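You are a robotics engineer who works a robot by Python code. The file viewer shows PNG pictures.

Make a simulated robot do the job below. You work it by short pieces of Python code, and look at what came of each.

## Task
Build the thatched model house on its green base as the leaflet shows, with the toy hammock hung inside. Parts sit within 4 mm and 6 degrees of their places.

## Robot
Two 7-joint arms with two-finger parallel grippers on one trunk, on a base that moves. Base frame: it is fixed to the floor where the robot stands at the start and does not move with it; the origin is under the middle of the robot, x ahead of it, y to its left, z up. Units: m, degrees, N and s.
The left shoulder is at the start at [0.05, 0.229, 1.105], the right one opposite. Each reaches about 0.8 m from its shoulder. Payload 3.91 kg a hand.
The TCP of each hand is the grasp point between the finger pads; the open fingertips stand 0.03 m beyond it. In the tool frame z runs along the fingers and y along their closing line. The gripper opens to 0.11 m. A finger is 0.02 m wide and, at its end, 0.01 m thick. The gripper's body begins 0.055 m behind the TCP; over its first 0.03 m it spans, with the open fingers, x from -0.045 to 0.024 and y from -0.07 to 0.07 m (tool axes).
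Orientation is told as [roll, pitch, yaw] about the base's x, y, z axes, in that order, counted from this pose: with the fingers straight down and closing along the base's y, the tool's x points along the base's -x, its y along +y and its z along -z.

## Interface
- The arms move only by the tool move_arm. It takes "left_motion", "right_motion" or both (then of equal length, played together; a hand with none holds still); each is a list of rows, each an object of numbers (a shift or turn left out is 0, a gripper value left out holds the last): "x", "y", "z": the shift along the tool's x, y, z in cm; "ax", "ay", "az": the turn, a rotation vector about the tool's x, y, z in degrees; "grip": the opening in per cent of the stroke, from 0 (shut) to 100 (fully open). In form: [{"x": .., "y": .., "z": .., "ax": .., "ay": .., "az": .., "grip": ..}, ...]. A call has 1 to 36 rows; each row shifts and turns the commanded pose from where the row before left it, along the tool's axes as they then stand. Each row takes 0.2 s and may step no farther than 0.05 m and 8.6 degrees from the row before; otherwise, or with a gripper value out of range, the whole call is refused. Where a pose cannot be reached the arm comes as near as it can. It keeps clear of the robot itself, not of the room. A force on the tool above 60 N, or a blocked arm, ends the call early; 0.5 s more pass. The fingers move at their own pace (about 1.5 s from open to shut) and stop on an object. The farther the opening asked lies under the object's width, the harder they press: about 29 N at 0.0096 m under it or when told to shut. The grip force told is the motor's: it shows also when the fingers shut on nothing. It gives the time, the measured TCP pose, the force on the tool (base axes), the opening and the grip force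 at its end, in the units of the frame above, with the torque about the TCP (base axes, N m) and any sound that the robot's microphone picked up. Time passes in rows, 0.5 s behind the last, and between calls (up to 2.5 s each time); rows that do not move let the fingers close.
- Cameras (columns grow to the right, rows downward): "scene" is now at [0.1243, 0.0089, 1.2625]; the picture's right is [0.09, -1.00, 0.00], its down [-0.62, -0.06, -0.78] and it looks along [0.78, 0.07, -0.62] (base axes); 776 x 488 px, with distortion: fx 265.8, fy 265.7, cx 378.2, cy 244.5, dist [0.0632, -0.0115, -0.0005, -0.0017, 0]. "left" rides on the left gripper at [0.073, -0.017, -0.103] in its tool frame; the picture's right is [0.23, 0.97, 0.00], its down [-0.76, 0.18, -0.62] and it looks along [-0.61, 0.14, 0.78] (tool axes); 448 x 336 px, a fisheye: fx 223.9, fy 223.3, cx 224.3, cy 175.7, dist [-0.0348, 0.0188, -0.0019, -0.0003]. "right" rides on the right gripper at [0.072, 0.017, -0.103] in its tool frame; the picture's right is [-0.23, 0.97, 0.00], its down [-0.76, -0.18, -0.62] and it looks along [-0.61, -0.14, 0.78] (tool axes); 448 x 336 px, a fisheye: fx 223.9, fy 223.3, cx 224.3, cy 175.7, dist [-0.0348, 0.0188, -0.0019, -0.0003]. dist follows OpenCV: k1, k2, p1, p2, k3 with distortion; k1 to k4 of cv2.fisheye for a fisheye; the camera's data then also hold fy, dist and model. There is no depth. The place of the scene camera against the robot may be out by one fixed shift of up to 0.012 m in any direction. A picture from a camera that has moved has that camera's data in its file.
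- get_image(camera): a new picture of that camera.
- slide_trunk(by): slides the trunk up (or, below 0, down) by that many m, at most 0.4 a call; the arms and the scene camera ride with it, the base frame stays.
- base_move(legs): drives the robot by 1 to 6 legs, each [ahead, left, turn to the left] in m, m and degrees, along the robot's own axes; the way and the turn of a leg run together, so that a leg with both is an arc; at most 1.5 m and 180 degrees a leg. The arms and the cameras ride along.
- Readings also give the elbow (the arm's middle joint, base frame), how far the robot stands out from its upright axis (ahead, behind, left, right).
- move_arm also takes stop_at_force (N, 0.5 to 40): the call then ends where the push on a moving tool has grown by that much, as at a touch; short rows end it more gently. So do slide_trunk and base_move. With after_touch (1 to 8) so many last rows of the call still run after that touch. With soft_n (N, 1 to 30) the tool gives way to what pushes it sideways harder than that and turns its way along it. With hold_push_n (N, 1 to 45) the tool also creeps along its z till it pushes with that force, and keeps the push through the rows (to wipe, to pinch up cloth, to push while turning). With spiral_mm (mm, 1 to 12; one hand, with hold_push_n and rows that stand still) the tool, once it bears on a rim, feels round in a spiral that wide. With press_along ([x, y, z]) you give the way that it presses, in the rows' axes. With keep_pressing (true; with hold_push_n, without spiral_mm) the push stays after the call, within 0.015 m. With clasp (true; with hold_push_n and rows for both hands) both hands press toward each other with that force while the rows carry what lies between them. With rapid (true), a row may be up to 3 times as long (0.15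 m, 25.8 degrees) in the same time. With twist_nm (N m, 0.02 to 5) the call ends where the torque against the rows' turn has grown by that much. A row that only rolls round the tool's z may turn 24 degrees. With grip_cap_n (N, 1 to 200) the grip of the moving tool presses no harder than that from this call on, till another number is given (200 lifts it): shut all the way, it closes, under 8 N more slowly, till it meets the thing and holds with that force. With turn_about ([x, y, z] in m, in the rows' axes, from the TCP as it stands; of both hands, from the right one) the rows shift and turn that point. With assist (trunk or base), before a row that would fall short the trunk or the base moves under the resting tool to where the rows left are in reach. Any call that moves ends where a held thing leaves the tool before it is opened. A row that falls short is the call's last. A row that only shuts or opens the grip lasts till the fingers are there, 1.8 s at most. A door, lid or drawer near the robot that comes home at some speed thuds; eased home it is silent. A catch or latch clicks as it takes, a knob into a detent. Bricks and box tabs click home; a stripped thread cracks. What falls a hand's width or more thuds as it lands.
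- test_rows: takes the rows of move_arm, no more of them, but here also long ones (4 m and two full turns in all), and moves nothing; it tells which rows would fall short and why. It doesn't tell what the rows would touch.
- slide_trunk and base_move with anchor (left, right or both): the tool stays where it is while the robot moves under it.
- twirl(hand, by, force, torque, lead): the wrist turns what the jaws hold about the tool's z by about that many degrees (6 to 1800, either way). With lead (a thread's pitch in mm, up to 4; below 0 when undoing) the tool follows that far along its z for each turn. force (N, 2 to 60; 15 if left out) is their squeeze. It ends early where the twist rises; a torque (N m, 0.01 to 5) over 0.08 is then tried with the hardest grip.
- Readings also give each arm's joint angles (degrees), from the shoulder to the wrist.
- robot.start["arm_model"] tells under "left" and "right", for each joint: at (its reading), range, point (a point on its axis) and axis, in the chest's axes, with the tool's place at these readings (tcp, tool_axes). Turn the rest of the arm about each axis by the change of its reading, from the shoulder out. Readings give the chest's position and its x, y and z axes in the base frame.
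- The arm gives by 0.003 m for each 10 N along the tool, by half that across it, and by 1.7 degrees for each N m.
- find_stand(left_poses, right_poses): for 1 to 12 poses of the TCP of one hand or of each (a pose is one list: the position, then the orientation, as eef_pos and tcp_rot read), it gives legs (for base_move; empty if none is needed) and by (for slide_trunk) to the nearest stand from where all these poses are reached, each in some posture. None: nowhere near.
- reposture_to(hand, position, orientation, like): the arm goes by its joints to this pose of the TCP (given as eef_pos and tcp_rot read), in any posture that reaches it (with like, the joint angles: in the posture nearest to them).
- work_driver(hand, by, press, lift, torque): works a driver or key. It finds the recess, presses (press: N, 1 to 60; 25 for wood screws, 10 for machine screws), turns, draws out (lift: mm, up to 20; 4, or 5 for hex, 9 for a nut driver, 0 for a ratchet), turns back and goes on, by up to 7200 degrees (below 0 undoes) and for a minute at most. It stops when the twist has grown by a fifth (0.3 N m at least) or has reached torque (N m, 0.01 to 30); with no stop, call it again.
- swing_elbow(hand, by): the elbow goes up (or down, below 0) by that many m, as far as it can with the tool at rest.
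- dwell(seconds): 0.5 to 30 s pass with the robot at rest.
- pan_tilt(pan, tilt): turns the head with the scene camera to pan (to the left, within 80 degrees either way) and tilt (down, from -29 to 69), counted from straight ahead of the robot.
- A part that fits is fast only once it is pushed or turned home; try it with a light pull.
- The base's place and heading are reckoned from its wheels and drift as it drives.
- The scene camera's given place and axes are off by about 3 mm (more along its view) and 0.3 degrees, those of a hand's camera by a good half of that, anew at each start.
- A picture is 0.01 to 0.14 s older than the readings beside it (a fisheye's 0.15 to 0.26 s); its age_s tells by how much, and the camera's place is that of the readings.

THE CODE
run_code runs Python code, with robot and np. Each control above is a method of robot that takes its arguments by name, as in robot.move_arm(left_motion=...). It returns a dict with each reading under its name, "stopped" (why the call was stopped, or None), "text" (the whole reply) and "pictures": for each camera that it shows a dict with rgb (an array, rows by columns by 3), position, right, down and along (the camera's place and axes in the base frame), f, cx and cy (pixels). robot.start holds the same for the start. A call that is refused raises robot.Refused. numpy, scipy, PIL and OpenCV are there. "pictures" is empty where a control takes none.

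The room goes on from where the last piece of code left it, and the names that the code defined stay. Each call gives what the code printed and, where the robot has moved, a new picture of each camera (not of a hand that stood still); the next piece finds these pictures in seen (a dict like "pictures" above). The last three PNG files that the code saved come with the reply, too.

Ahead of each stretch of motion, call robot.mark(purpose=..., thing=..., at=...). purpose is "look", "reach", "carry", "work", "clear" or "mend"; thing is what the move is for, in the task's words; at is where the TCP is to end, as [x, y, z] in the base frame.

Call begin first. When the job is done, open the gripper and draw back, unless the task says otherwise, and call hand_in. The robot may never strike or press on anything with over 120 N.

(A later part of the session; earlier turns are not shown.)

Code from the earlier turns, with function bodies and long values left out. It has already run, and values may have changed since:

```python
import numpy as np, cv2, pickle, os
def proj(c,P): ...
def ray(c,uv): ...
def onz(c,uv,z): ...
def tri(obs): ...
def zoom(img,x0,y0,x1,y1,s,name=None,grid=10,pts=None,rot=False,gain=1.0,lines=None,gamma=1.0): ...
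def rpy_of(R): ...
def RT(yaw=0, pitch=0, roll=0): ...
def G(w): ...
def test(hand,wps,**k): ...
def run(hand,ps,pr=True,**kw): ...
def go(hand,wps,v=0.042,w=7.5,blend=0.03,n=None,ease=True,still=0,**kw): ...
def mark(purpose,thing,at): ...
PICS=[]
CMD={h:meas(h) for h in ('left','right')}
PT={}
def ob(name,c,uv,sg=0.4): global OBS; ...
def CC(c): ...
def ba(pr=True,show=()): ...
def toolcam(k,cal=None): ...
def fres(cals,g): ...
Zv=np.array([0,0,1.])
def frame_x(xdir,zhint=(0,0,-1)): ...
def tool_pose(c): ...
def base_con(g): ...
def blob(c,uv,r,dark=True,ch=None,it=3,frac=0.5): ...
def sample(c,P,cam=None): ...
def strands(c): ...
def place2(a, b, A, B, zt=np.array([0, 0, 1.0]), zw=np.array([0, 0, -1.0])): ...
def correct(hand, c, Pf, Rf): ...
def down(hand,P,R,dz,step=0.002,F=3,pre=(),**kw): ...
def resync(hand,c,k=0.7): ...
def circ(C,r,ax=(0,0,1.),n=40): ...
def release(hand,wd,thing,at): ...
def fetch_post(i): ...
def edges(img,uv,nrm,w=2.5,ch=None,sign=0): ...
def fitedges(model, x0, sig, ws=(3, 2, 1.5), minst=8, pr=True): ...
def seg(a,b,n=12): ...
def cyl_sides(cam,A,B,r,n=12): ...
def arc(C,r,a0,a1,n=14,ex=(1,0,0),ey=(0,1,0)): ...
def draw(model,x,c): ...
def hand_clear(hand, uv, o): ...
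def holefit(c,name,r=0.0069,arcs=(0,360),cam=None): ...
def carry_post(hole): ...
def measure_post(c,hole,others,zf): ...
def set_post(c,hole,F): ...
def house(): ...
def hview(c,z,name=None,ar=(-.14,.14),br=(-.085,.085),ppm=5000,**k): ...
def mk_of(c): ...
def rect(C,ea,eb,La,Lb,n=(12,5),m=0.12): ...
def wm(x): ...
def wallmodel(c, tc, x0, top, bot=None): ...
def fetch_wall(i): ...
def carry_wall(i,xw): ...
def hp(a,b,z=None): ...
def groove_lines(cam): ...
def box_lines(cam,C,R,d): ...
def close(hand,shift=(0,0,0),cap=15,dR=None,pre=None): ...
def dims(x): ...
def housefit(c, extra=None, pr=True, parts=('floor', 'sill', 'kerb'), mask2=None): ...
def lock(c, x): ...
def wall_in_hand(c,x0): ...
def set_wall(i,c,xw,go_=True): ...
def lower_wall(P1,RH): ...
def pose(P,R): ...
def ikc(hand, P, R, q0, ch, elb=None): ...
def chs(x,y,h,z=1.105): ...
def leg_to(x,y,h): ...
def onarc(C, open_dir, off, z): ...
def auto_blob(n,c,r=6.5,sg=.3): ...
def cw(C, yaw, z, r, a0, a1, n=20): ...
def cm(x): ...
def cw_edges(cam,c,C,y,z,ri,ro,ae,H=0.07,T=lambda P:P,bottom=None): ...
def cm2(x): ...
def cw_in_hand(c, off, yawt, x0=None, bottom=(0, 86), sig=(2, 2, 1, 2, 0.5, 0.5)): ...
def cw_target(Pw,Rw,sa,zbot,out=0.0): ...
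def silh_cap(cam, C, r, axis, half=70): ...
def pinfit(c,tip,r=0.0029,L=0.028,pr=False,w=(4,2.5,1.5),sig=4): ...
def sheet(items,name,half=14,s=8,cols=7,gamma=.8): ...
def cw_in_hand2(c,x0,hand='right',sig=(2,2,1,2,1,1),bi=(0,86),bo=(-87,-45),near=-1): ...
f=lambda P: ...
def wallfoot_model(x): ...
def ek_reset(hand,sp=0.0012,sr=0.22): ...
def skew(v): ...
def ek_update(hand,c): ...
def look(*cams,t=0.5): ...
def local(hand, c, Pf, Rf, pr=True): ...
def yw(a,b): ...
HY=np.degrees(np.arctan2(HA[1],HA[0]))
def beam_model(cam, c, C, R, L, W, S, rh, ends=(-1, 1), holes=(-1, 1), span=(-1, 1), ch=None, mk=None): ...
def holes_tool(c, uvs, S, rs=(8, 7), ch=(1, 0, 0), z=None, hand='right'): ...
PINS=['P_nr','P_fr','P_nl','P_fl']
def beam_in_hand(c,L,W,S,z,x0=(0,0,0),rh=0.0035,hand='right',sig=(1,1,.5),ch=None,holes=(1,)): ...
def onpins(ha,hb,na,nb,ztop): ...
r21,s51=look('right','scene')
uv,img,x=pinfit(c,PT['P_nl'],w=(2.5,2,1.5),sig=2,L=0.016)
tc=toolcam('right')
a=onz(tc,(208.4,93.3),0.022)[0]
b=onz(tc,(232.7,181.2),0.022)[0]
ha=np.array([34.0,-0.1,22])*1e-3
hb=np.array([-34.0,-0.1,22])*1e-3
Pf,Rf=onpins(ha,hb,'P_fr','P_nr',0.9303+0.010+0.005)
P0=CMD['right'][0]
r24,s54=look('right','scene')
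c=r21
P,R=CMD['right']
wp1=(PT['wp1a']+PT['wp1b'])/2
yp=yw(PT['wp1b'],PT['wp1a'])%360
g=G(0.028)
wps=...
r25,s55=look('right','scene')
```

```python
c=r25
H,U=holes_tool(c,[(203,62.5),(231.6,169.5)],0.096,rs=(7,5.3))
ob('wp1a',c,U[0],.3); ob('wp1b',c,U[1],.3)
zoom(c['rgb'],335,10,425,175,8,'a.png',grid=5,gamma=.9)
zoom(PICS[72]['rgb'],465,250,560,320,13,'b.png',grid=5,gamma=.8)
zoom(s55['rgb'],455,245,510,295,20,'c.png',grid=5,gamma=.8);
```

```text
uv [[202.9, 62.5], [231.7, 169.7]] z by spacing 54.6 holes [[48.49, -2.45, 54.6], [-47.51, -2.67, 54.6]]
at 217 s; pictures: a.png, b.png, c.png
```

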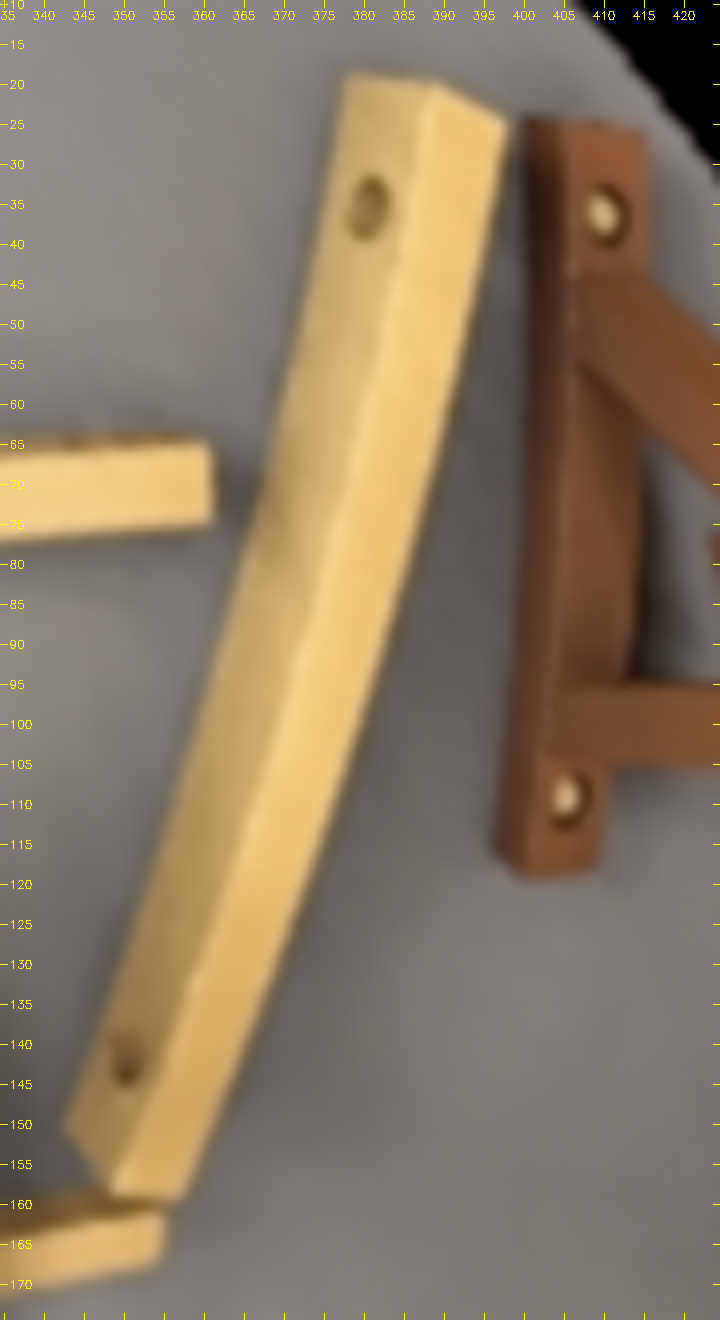

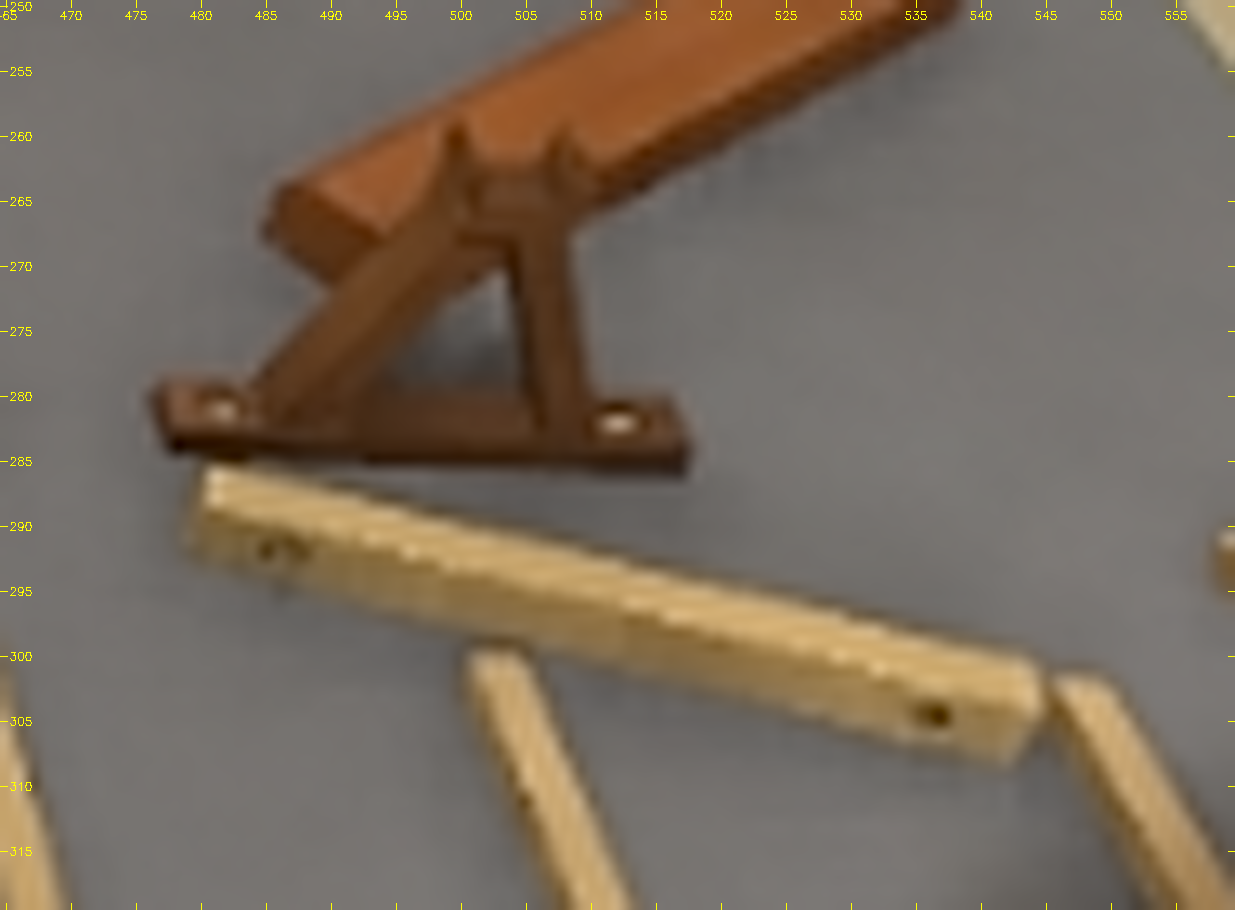

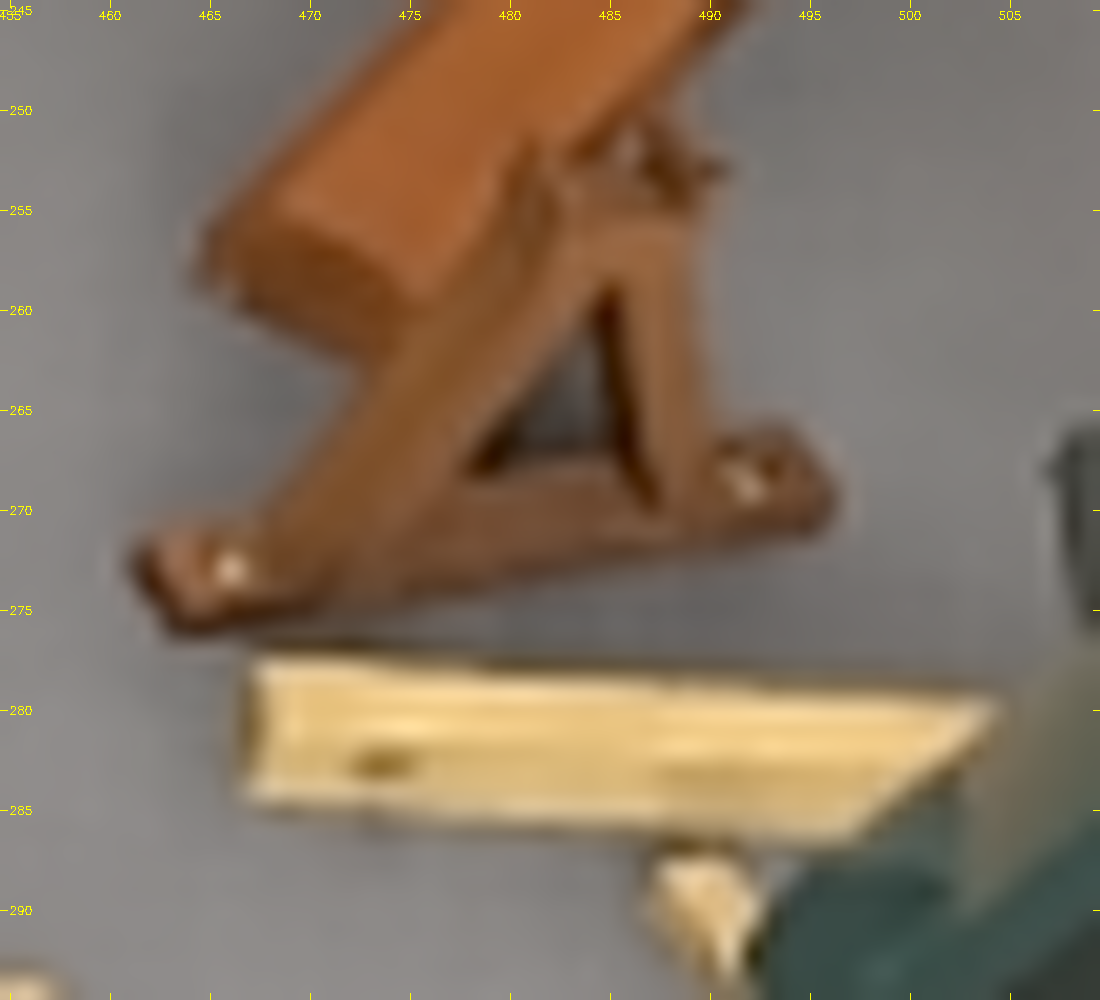

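```python
s72=PICS[72]
def newpt(n,obs):
    X=tri([CC(cc) for cc,u,s in obs],[u for cc,u,s in obs]) if False else None
    A=np.zeros((3,3)); b=np.zeros(3)
    for cc,u,s in obs:
        cam=CC(cc); d=np.array(ray(cam,u)).reshape(-1)[:3]; d=d/np.linalg.norm(d); M=np.eye(3)-np.outer(d,d); A+=M; b+=M@cam['position']
    PT[n]=np.linalg.solve(A,b)
    for cc,u,s in obs: ob(n,cc,u,s)
newpt('tr2a',[(c,(410.2,36.4),.4),(s72,(481.8,281.0),.4),(s55,(466.0,272.8),.4)])
newpt('tr2b',[(c,(405.5,109.0),.4),(s72,(512.1,281.9),.4),(s55,(492.0,268.3),.5),(r21,(89.5,218.6),.5)])
newpt('wp2a',[(c,(380.6,35.4),.4),(s72,(486.4,291.8),.5),(s55,(473.6,282.7),.4)])
newpt('wp2b',[(c,(350.2,141.7),.4),(s72,(536.3,304.3),.5),(r21,(120.7,204.2),.6)])
ba(show=('tr2a','tr2b','wp2a','wp2b','wp1a','wp1b'))
cam=CC(c)
print('spacing',np.linalg.norm(PT['tr2a']-PT['tr2b']),np.linalg.norm(PT['wp2a']-PT['wp2b']),np.linalg.norm(PT['wp1a']-PT['wp1b']))
for n,u,z in [('near top L',(389.3,20),.8225),('far top L',(398,24.8),.8225),('near bot L',(378,18.6),.8085),('near top R',(348.5,159),.8225),('far top R',(357.3,159.6),.8225),('near bot R',(342.5,150),.8085),
  ('stick3 end a',(360.6,64.8),.816),('stick3 end b',(361,75),.816),('stick4 end a',(355.3,160.8),.816),('stick4 end b',(354.6,167),.816),('truss near bot L',(400,24),.8085),('truss near bot R',(395.6,115.5),.8085),
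  ('mat edge',(213,40),.8085),('mat edge',(231,110),.8085),('mat edge',(245,170),.8085),('plate far',(208.3,41.5),.81),('plate far',(242.8,179.7),.81),('plate near',(188.2,47),.81),('plate near',(227.7,182.7),.81),('table',(186,122),.80)]:
    print(n,onz(cam,u,z)[0].round(4))
```

```text
scene [-1.76  0.37 -0.74  0.34 -0.02 -0.08] +- [0.64 0.65 1.03 0.08 0.06 0.05]
left [-3.97  0.88  3.59 -0.15  0.05 -0.1 ] +- [0.37 0.24 0.83 0.08 0.07 0.06]
right [-1.86  0.41 -0.58 -0.31  0.15  0.06] +- [0.37 0.29 0.8  0.08 0.06 0.06]
stands {0: [0.94, -0.0, 0.02], 1: [-0.04, 0.43, 0.06], 2: [-1.86, 0.41, -0.12], 3: [-0.87, 0.47, -0.35], 4: [0.0, 0.0, 0.0]}
wp1a [ 0.5061 -0.2014  0.8104] +- [0.4 0.4 1. ] [(0, [-0.1, -0.0]), (1, [-0.2, 0.1]), (3, [0.1, 0.0]), (5, [0.1, -0.3]), (73, [-0.1, 0.0]), (115, [0.0, -0.0])]
wp1b [ 0.5099 -0.2973  0.8104] +- [0.4 0.5 1. ] [(0, [0.0, 0.2]), (1, [-0.6, -0.0]), (3, [-0.0, 0.0]), (5, [-0.1, -0.2]), (73, [-0.2, -0.2]), (107, [0.1, 0.2]), (115, [0.2, -0.1])]
sp2 [0.7354 0.0045 0.8468] +- [0.5 0.5 1. ] [(7, [-0.0, -0.0]), (5, [0.1, 0.6]), (8, [-0.7, -0.2]), (10, [0.1, 0.2]), (11, [-0.0, 0.1]), (99, [0.3, -1.3])]
e2_far [ 0.7663 -0.0183  0.8554] +- [0.4 0.6 1.5] [(11, [0.1, -0.1]), (10, [-1.5, -1.6]), (12, [0.0, 0.0])]
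tr2a [ 0.6777 -0.1851  0.815 ] +- [1.9 0.6 2.2] [(115, [-0.2, 0.0]), (72, [-0.3, -0.3]), (116, [0.2, -0.3])]
tr2b [ 0.68   -0.2528  0.8161] +- [0.8 0.5 1.1] [(115, [-0.2, -0.1]), (72, [0.3, 0.0]), (116, [-0.3, -0.0]), (107, [-0.3, 0.2])]
wp2a [ 0.6429 -0.1879  0.8161] +- [1.6 0.6 2.3] [(115, [0.1, -0.0]), (72, [-0.0, 0.1]), (116, [0.0, 0.1])]
wp2b [ 0.6179 -0.2811  0.817 ] +- [0.6 0.6 1.1] [(115, [0.0, 0.0]), (72, [-0.0, 0.2]), (107, [-0.1, 0.1])]
spacing 0.06772440334651655 0.09648598569669445 0.09594264666531763
near top L [ 0.647  -0.1744  0.8225]
far top L [ 0.6562 -0.177   0.8225]
near bot L [ 0.6465 -0.1743  0.8085]
near top R [ 0.6155 -0.2956  0.8225]
far top R [ 0.6256 -0.2978  0.8225]
near bot R [ 0.6157 -0.2951  0.8085]
stick3 end a [ 0.623  -0.2128  0.816 ]
stick3 end b [ 0.6237 -0.2212  0.816 ]
stick4 end a [ 0.6279 -0.3042  0.816 ]
stick4 end b [ 0.6286 -0.3118  0.816 ]
truss near bot L [ 0.6714 -0.1758  0.8085]
truss near bot R [ 0.6753 -0.2631  0.8085]
mat edge [ 0.5161 -0.1869  0.8085]
mat edge [ 0.5186 -0.2424  0.8085]
mat edge [ 0.5212 -0.3014  0.8085]
plate far [ 0.5129 -0.1872  0.81  ]
plate far [ 0.5178 -0.311   0.81  ]
plate near [ 0.4987 -0.188   0.81  ]
plate near [ 0.5035 -0.3119  0.81  ]
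table [ 0.48   -0.2489  0.8   ]
at 217 s; pictures: none, as the robot has not moved
```

```python
Ps,Rs=tool_pose(c); Hw=[Ps+Rs@h for h in H]; print(np.round(Hw,4))
Cw=(Hw[0]+Hw[1])/2; yp=yw(Hw[1],Hw[0])%360; Rp=RT(yp); ey=Rp[:,1]; print(Cw,yp,ey)
wd=0.022
Pf=Cw+ey*(0.007+0.0022-wd/2); Pf[2]=0.8425
P,R=local('right',c,Pf,Rp)
P0=CMD['right'][0]
mark('reach','wall plate',P-0.004*Zv)
pre=[(np.r_[P[:2],z],R,G(wd)) for z in np.linspace(P0[2],P[2],6)[1:]]
r=down('right',P,R,0.008,step=0.002,F=2,pre=pre)
r26,s56=look('right','scene')
zoom(r26['rgb'],150,30,310,220,6.5,'a.png',grid=10,gamma=.8);
```

```text
[[ 0.5059 -0.2017  0.8099]
 [ 0.5096 -0.2976  0.81  ]]
[ 0.5078 -0.2496  0.81  ] 272.1859300057001 [0.9993 0.0381 0.    ]
move by [ -4.2   0.3 -22.1] turn [ 0.05  0.22 -0.13]
t=219.7 right pos [ 0.5047 -0.2494  0.8378] rot [0.2, 0.0, -87.6] d(mm) [0. 0. 0.] da 0.0 F [-0.1, -1.2, 0.4] T [-0.02, 0.02, 0.02] open 0.0223 gf 0.0 q [64.7, 124.1, -107.1, 129.6, -104.8, 51.6, -55.9] pic 115
STOPPED stopped in row 9 (right hand): the force on the tool changed by as much as was asked; the commanded pose now lies on the row's line, as far along as the tool got
  | right joints allow a turn about the tool's z of: [240.0, -120.0] | stops so far: 1 | stopped in row 9 (right hand): the force on the tool changed by as much as was asked; the commanded pose now lies on the row's line, as far along as the tool got
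t=220.2 right pos [ 0.5047 -0.2494  0.8378] rot [0.2, 0.0, -87.6] d(mm) [-0.8 -0.2  0. ] da 0.5 F [-0.9, 0.0, 0.2] T [0.01, 0.02, -0.04] open 0.0219 gf 0.0 q [64.7, 124.1, -107.0, 129.6, -104.8, 51.6, -55.9] pic 115
  | stops so far: 1
at 220 s; pictures: scene, right, a.png
```

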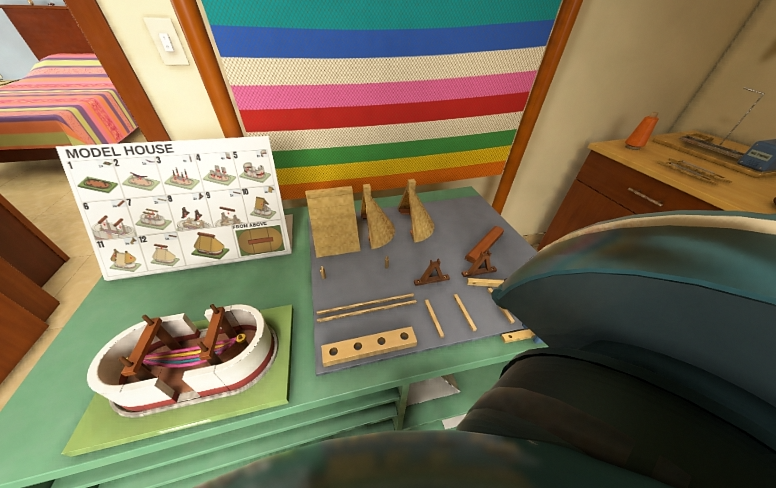

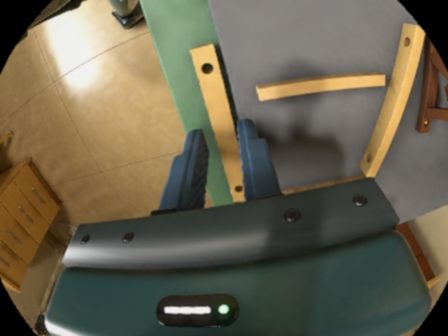

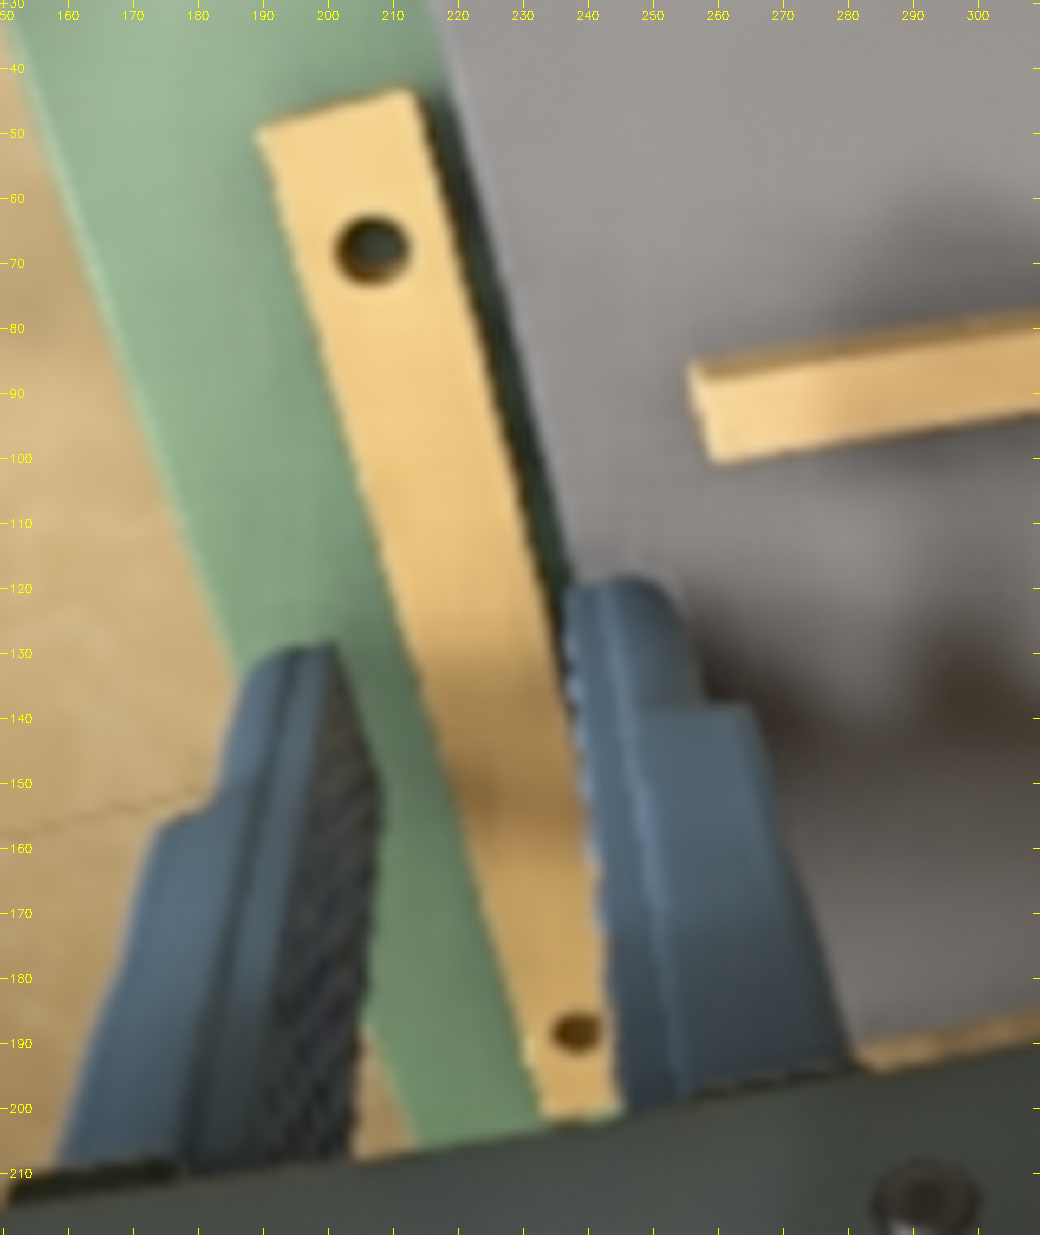

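```python
H,U=holes_tool(r26,[(206.8,68),(238.3,188.5)],0.096,rs=(8.5,5.2))
P,R=CMD['right']; ey=R[:,1]
mark('work','wall plate',P-0.0135*ey-0.006*Zv)
ps=[(P-ey*d,R,None) for d in (0.003,0.006,0.009,0.012)]+[(P-ey*0.0135-0.001*Zv,R,None),(P-ey*0.0135-0.0035*Zv,R,None),(P-ey*0.0135-0.006*Zv,R,None)]
r=run('right',ps,stop_at_force=6)
r27,s57=look('right','scene')
zoom(r27['rgb'],150,30,310,220,6.5,'a.png',grid=10,gamma=.8);
```

```text
uv [[206.8, 68.0], [239.0, 188.3]] z by spacing 28.7 holes [[48.35, 2.24, 28.73], [-47.65, 2.55, 28.73]]
t=221.9 right pos [ 0.4919 -0.2501  0.833 ] rot [0.1, 0.1, -87.5] d(mm) [ 0.  -0.3  1.2] da 0.4 F [-0.2, 0.1, -0.1] T [0.0, 0.01, -0.01] open 0.0222 gf 0.1 q [63.9, 125.1, -109.4, 130.9, -107.2, 49.4, -55.0] pic 117
  | right joints allow a turn about the tool's z of: [240.0, -120.0] | stops so far: 1
t=222.4 right pos [ 0.492  -0.2502  0.8333] rot [0.2, 0.1, -87.5] d(mm) [ 0.1 -0.4  1.5] da 0.5 F [-0.1, -1.0, -0.5] T [0.03, 0.0, 0.0] open 0.0222 gf 0.1 q [63.9, 125.1, -109.3, 130.9, -107.2, 49.4, -55.0] pic 117
  | stops so far: 1
at 222 s; pictures: scene, right, a.png
```

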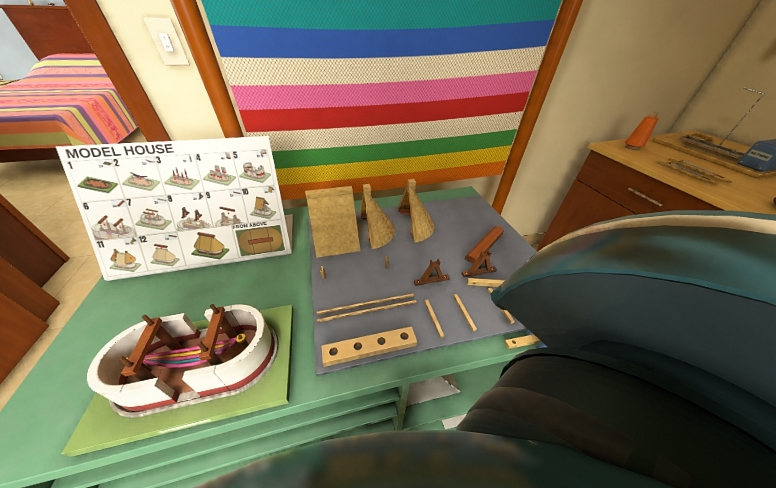

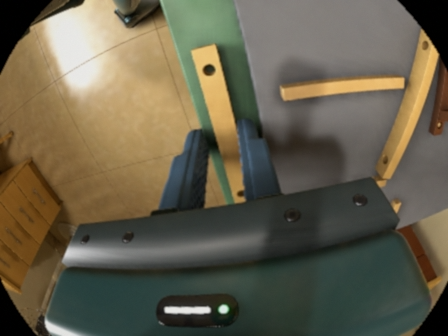

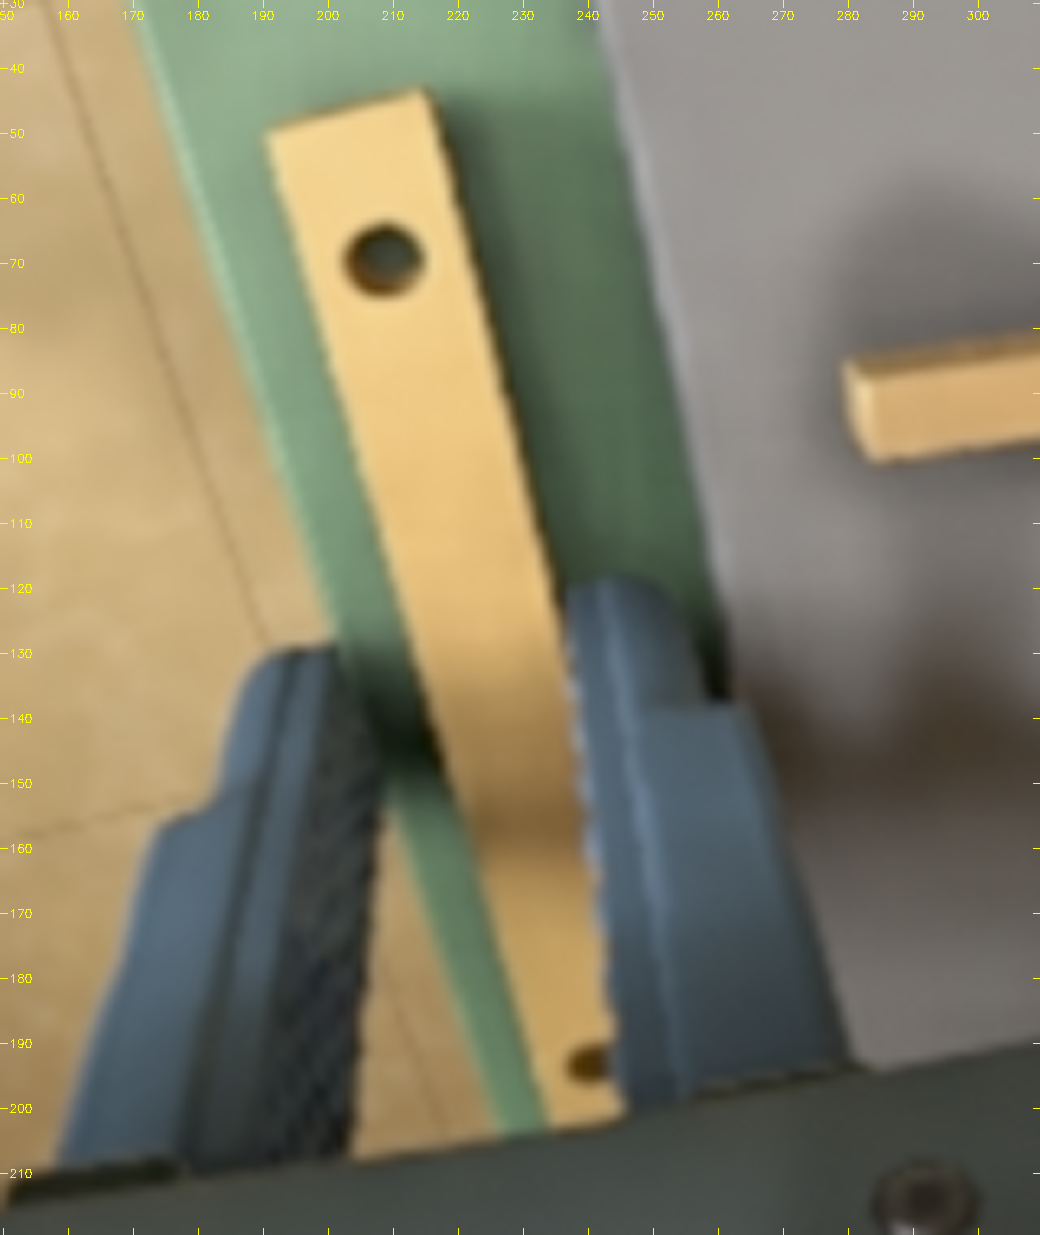

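```python
mark('reach','wall plate',CMD['right'][0])
r=close('right',shift=(0,0.0015,0.0012),cap=20)
P,R=CMD['right']
Rt=RT(HY+180); Ph=hp(0,0.034+0.0135,0.9304+0.009+0.010+0.0228)
wps=[(P+[0,0,0.06],R,None),(np.array([0.57,-0.15,0.95]),Rt,None),(np.array([0.62,0.03,0.985]),Rt,None),(hp(-0.12,0.05,0.995),Rt,None),(hp(-0.03,0.0475,0.987),Rt,None),(Ph,Rt,None)]
print(test('right',wps)['text'])
mark('carry','wall plate',hp(0,0.034,0.942))
r=go('right',wps)
r28,s58=look('right','scene')
c=r28; pp=[proj(CC(c),PT[k])[0] for k in PINS+['pegR','pegL']]
zoom(c['rgb'],60,20,300,230,5.5,'a.png',grid=10,pts=pp)
zoom(s58['rgb'],70,260,290,410,6,'b.png',grid=10,pts=[proj(CC(s58),PT[k])[0] for k in PINS]);
```

```text
t=223.6 right pos [ 0.4943 -0.2491  0.8315] rot [-0.3, 0.2, -87.7] d(mm) [1.  0.6 0.5] da 0.3 F [-0.1, 0.2, -0.7] T [0.0, 0.01, -0.02] open 0.013 gf 19.7 q [63.8, 124.3, -109.3, 130.3, -106.7, 49.7, -54.9] pic 119
  | right joints allow a turn about the tool's z of: [240.0, -120.0] | stops so far: 1
20 rows: every row is in reach
every row is in reach
t=228.1 right pos [0.6006 0.3805 0.971 ] rot [-0.1, 0.1, -88.2] d(mm) [ 0.5 -0.3 -1.2] da 0.1 F [0.3, -0.1, -0.2] T [-0.03, 0.06, 0.04] open 0.013 gf 19.5 q [84.6, 2.3, -80.0, 64.8, -99.0, 96.4, -2.4] pic 119
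  | right joints allow a turn about the tool's z of: [180.0, -170.0] | stops so far: 1
t=228.6 right pos [0.6006 0.3803 0.9712] rot [-0.2, 0.2, -88.2] d(mm) [ 0.5 -0.5 -1. ] da 0.3 F [-0.6, -0.3, 0.1] T [0.0, 0.02, -0.03] open 0.013 gf 19.4 q [84.6, 2.4, -79.9, 64.9, -98.9, 96.4, -2.4] pic 119
  | stops so far: 1
at 229 s; pictures: scene, right, a.png, b.png
```

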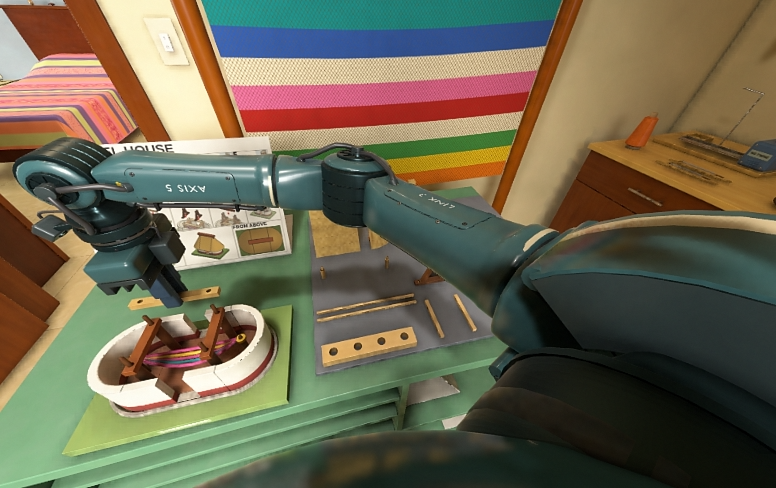

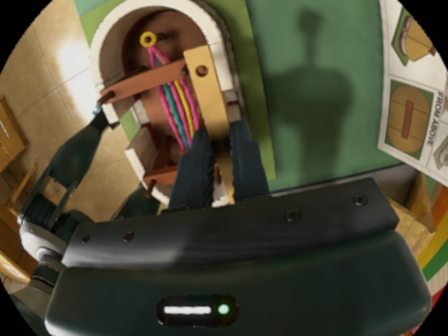

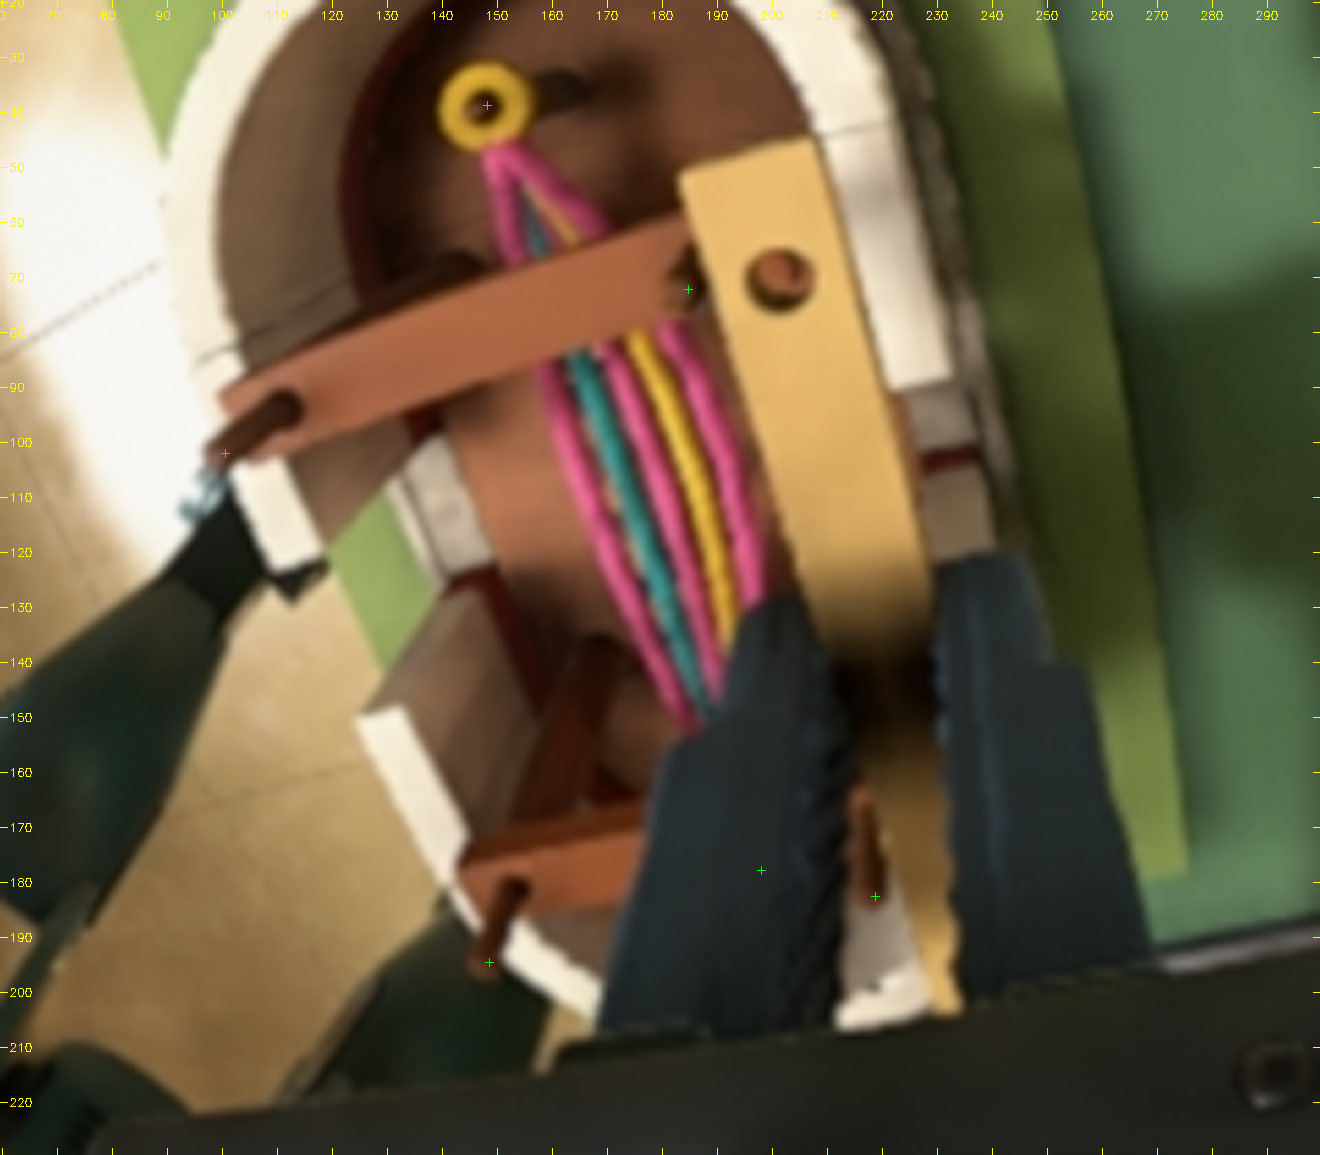

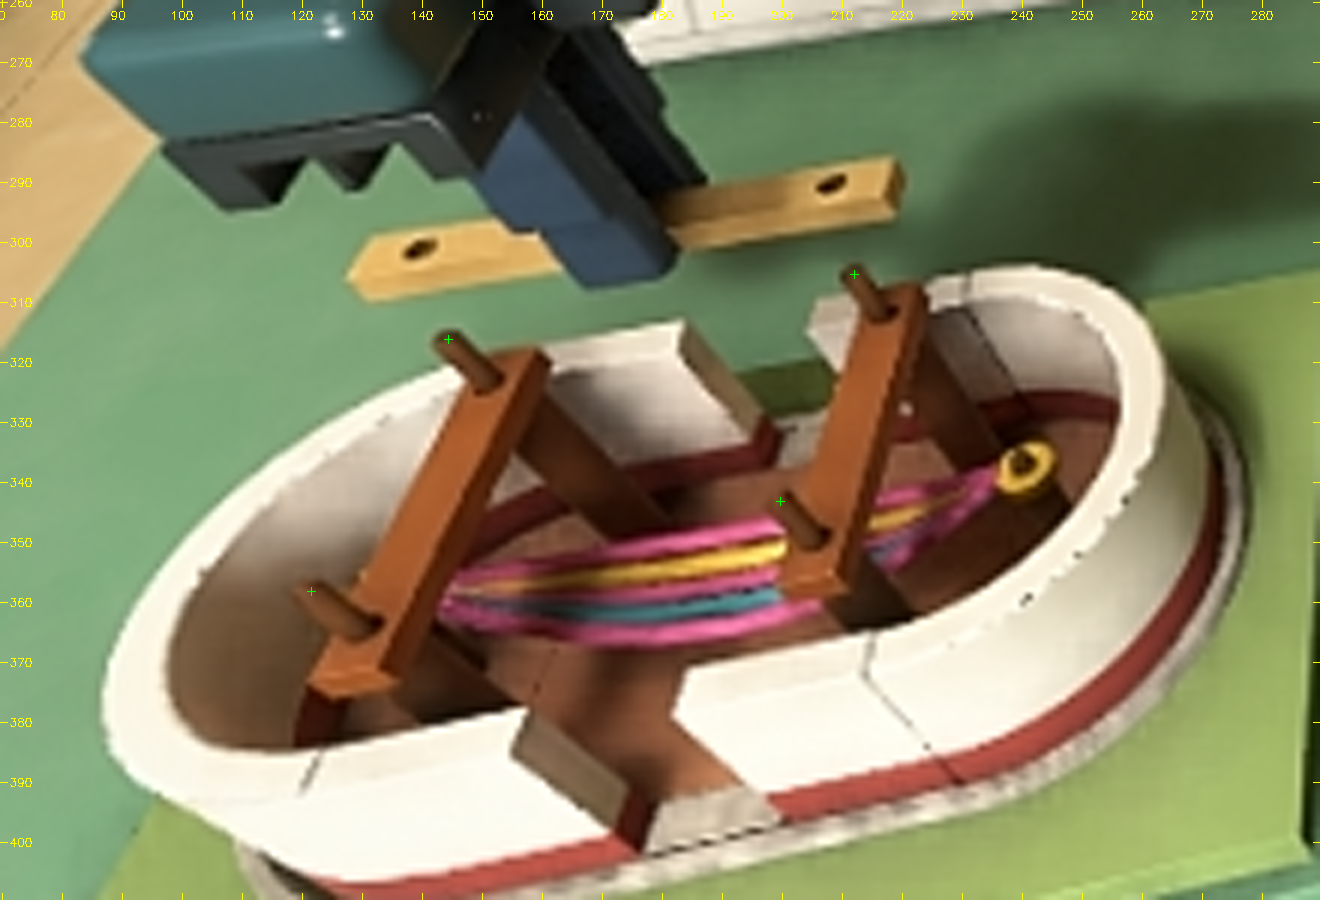

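```python
zoom(c['rgb'],172,40,222,90,20,'a.png',grid=5,pts=pp,gamma=0.6)
zoom(c['rgb'],135,160,245,212,12,'b.png',grid=5,pts=pp,gamma=0.65)
zoom(c['rgb'],90,85,120,112,20,'c.png',grid=5,pts=pp,gamma=0.65);
print(np.round(pp,1))
```

```text
[[148.5 194.5]
 [218.7 182.4]
 [100.5 102. ]
 [184.7  72.2]
 [197.9 177.8]
 [148.2  38.7]]
at 229 s; pictures: a.png, b.png, c.png
```

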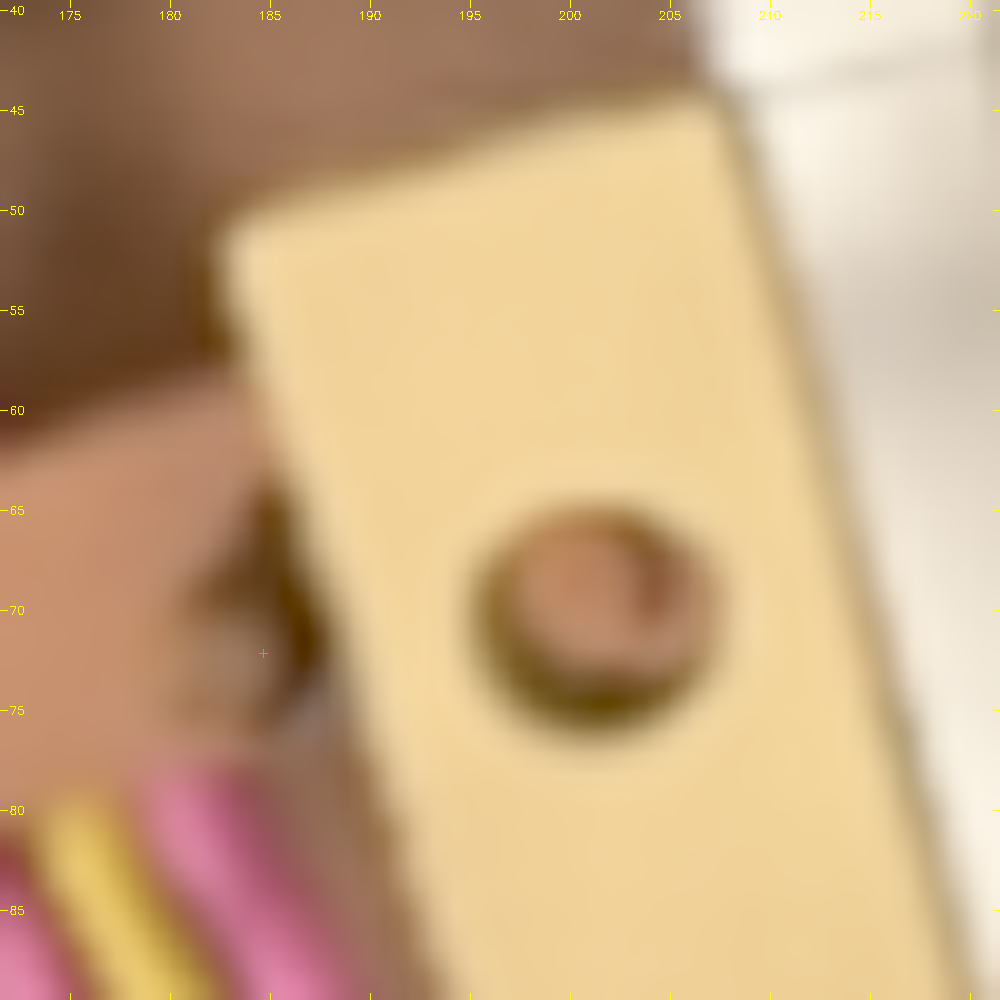

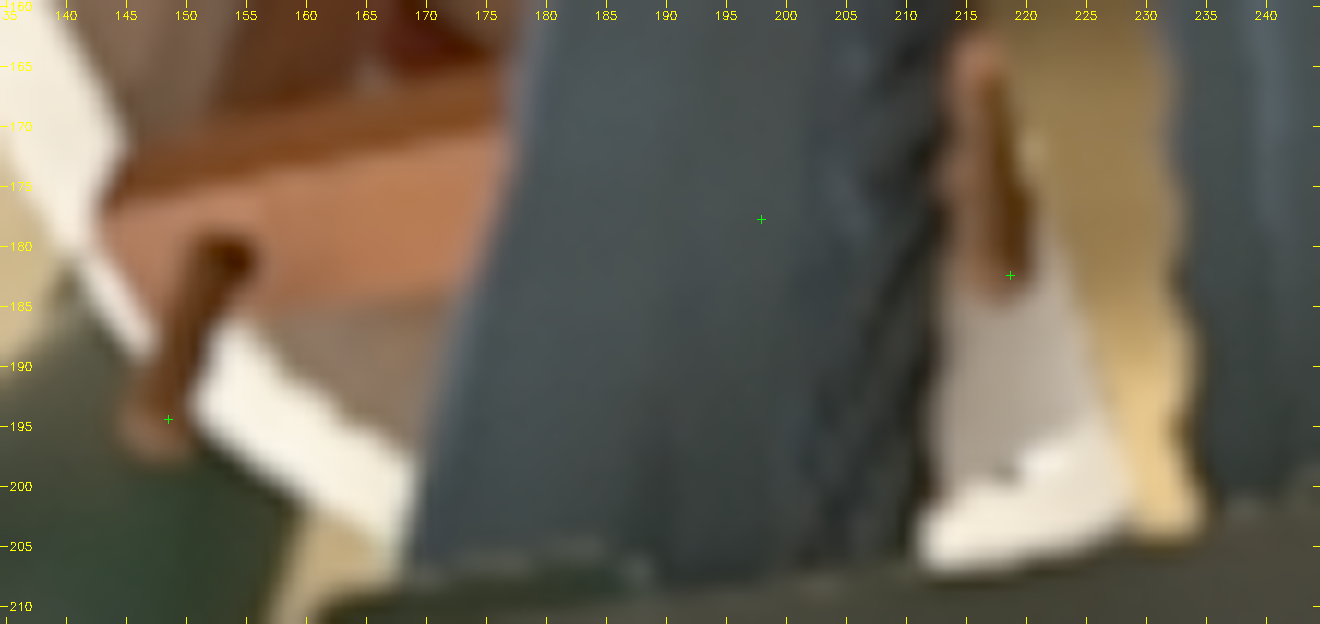

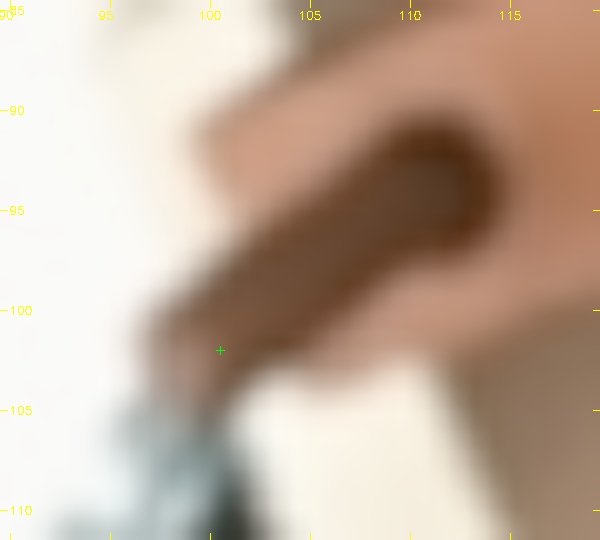

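```python
ob('P_fl',c,(183.7,72.0),.5); ob('P_fr',c,(217.7,182.3),.4); ob('P_nr',c,(147.6,195.0),.5); ob('P_nl',c,(99.8,101.7),.5)
ba(pr=False)
tc=toolcam('right'); zt=0.0222
a=onz(tc,(201.3,70.6),zt)[0]; print(a*1e3, [onz(tc,u,zt)[0]*1e3 for u in [(188.8,71),(226.2,190),(228.7,202)]])
Ps,Rs=tool_pose(c); print([ (Rs.T@(PT[k]-Ps)*1e3).round(1) for k in ('P_fl','P_fr')])
ha=np.array([a[0],a[1],zt]); hb=np.array([a[0]-0.096,0.0,zt])
Pf,Rf=onpins(ha,hb,'P_fl','P_fr',0.9303+0.010+0.005)
print(Pf,rpy_of(Rf),Ps)
P,R=local('right',c,Pf,Rf)
P0=CMD['right'][0]
r=down('right',P,R,0.033,step=0.003,F=3,pre=[((P+P0)/2+0.001*Zv,R,None),(P,R,None)])
r29,s59=look('right','scene')
zoom(r29['rgb'],60,20,300,230,5,'a.png',grid=10,pts=[proj(CC(r29),PT[k])[0] for k in PINS])
zoom(s59['rgb'],70,260,290,410,6,'b.png',grid=10,pts=[proj(CC(s59),PT[k])[0] for k in PINS]);
```

```text
[48.6002 -0.3383 22.2   ] [array([50.2641, -7.1836, 22.2   ]), array([-41.3201,  -6.446 ,  22.2   ]), array([-54.4615,  -7.3511,  22.2   ])]
[array([ 47.5, -14.4,  41.3]), array([-48.1, -15. ,  41.1])]
[0.5862 0.3796 0.9675] [  0.       0.     -88.7854] [0.6008 0.3809 0.9716]
move by [-14.6  -1.4  -4.1] turn [ 0.02 -0.19 -0.58]
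t=231.9 right pos [0.5868 0.3801 0.9414] rot [0.3, 0.2, -88.7] d(mm) [0. 0. 0.] da 0.0 F [0.3, -0.3, 0.7] T [0.02, 0.01, -0.02] open 0.013 gf 19.3 q [81.7, 2.9, -82.0, 68.3, -100.9, 93.8, 1.1] pic 121
STOPPED stopped in row 13 (right hand): the force on the tool changed by as much as was asked; the commanded pose now lies on the row's line, as far along as the tool got
  | right joints allow a turn about the tool's z of: [170.0, -170.0] | stops so far: 1 | stopped in row 13 (right hand): the force on the tool changed by as much as was asked; the commanded pose now lies on the row's line, as far along as the tool got
t=232.4 right pos [0.5868 0.3792 0.941 ] rot [0.5, 0.1, -88.6] d(mm) [ 1.2 -0.3 -0.4] da 0.4 F [-0.9, 0.0, 0.8] T [0.02, -0.01, 0.0] open 0.013 gf 19.5 q [81.7, 3.1, -82.0, 68.7, -100.9, 93.8, 1.2] pic 121
  | stops so far: 1
at 232 s; pictures: scene, right, a.png, b.png
```

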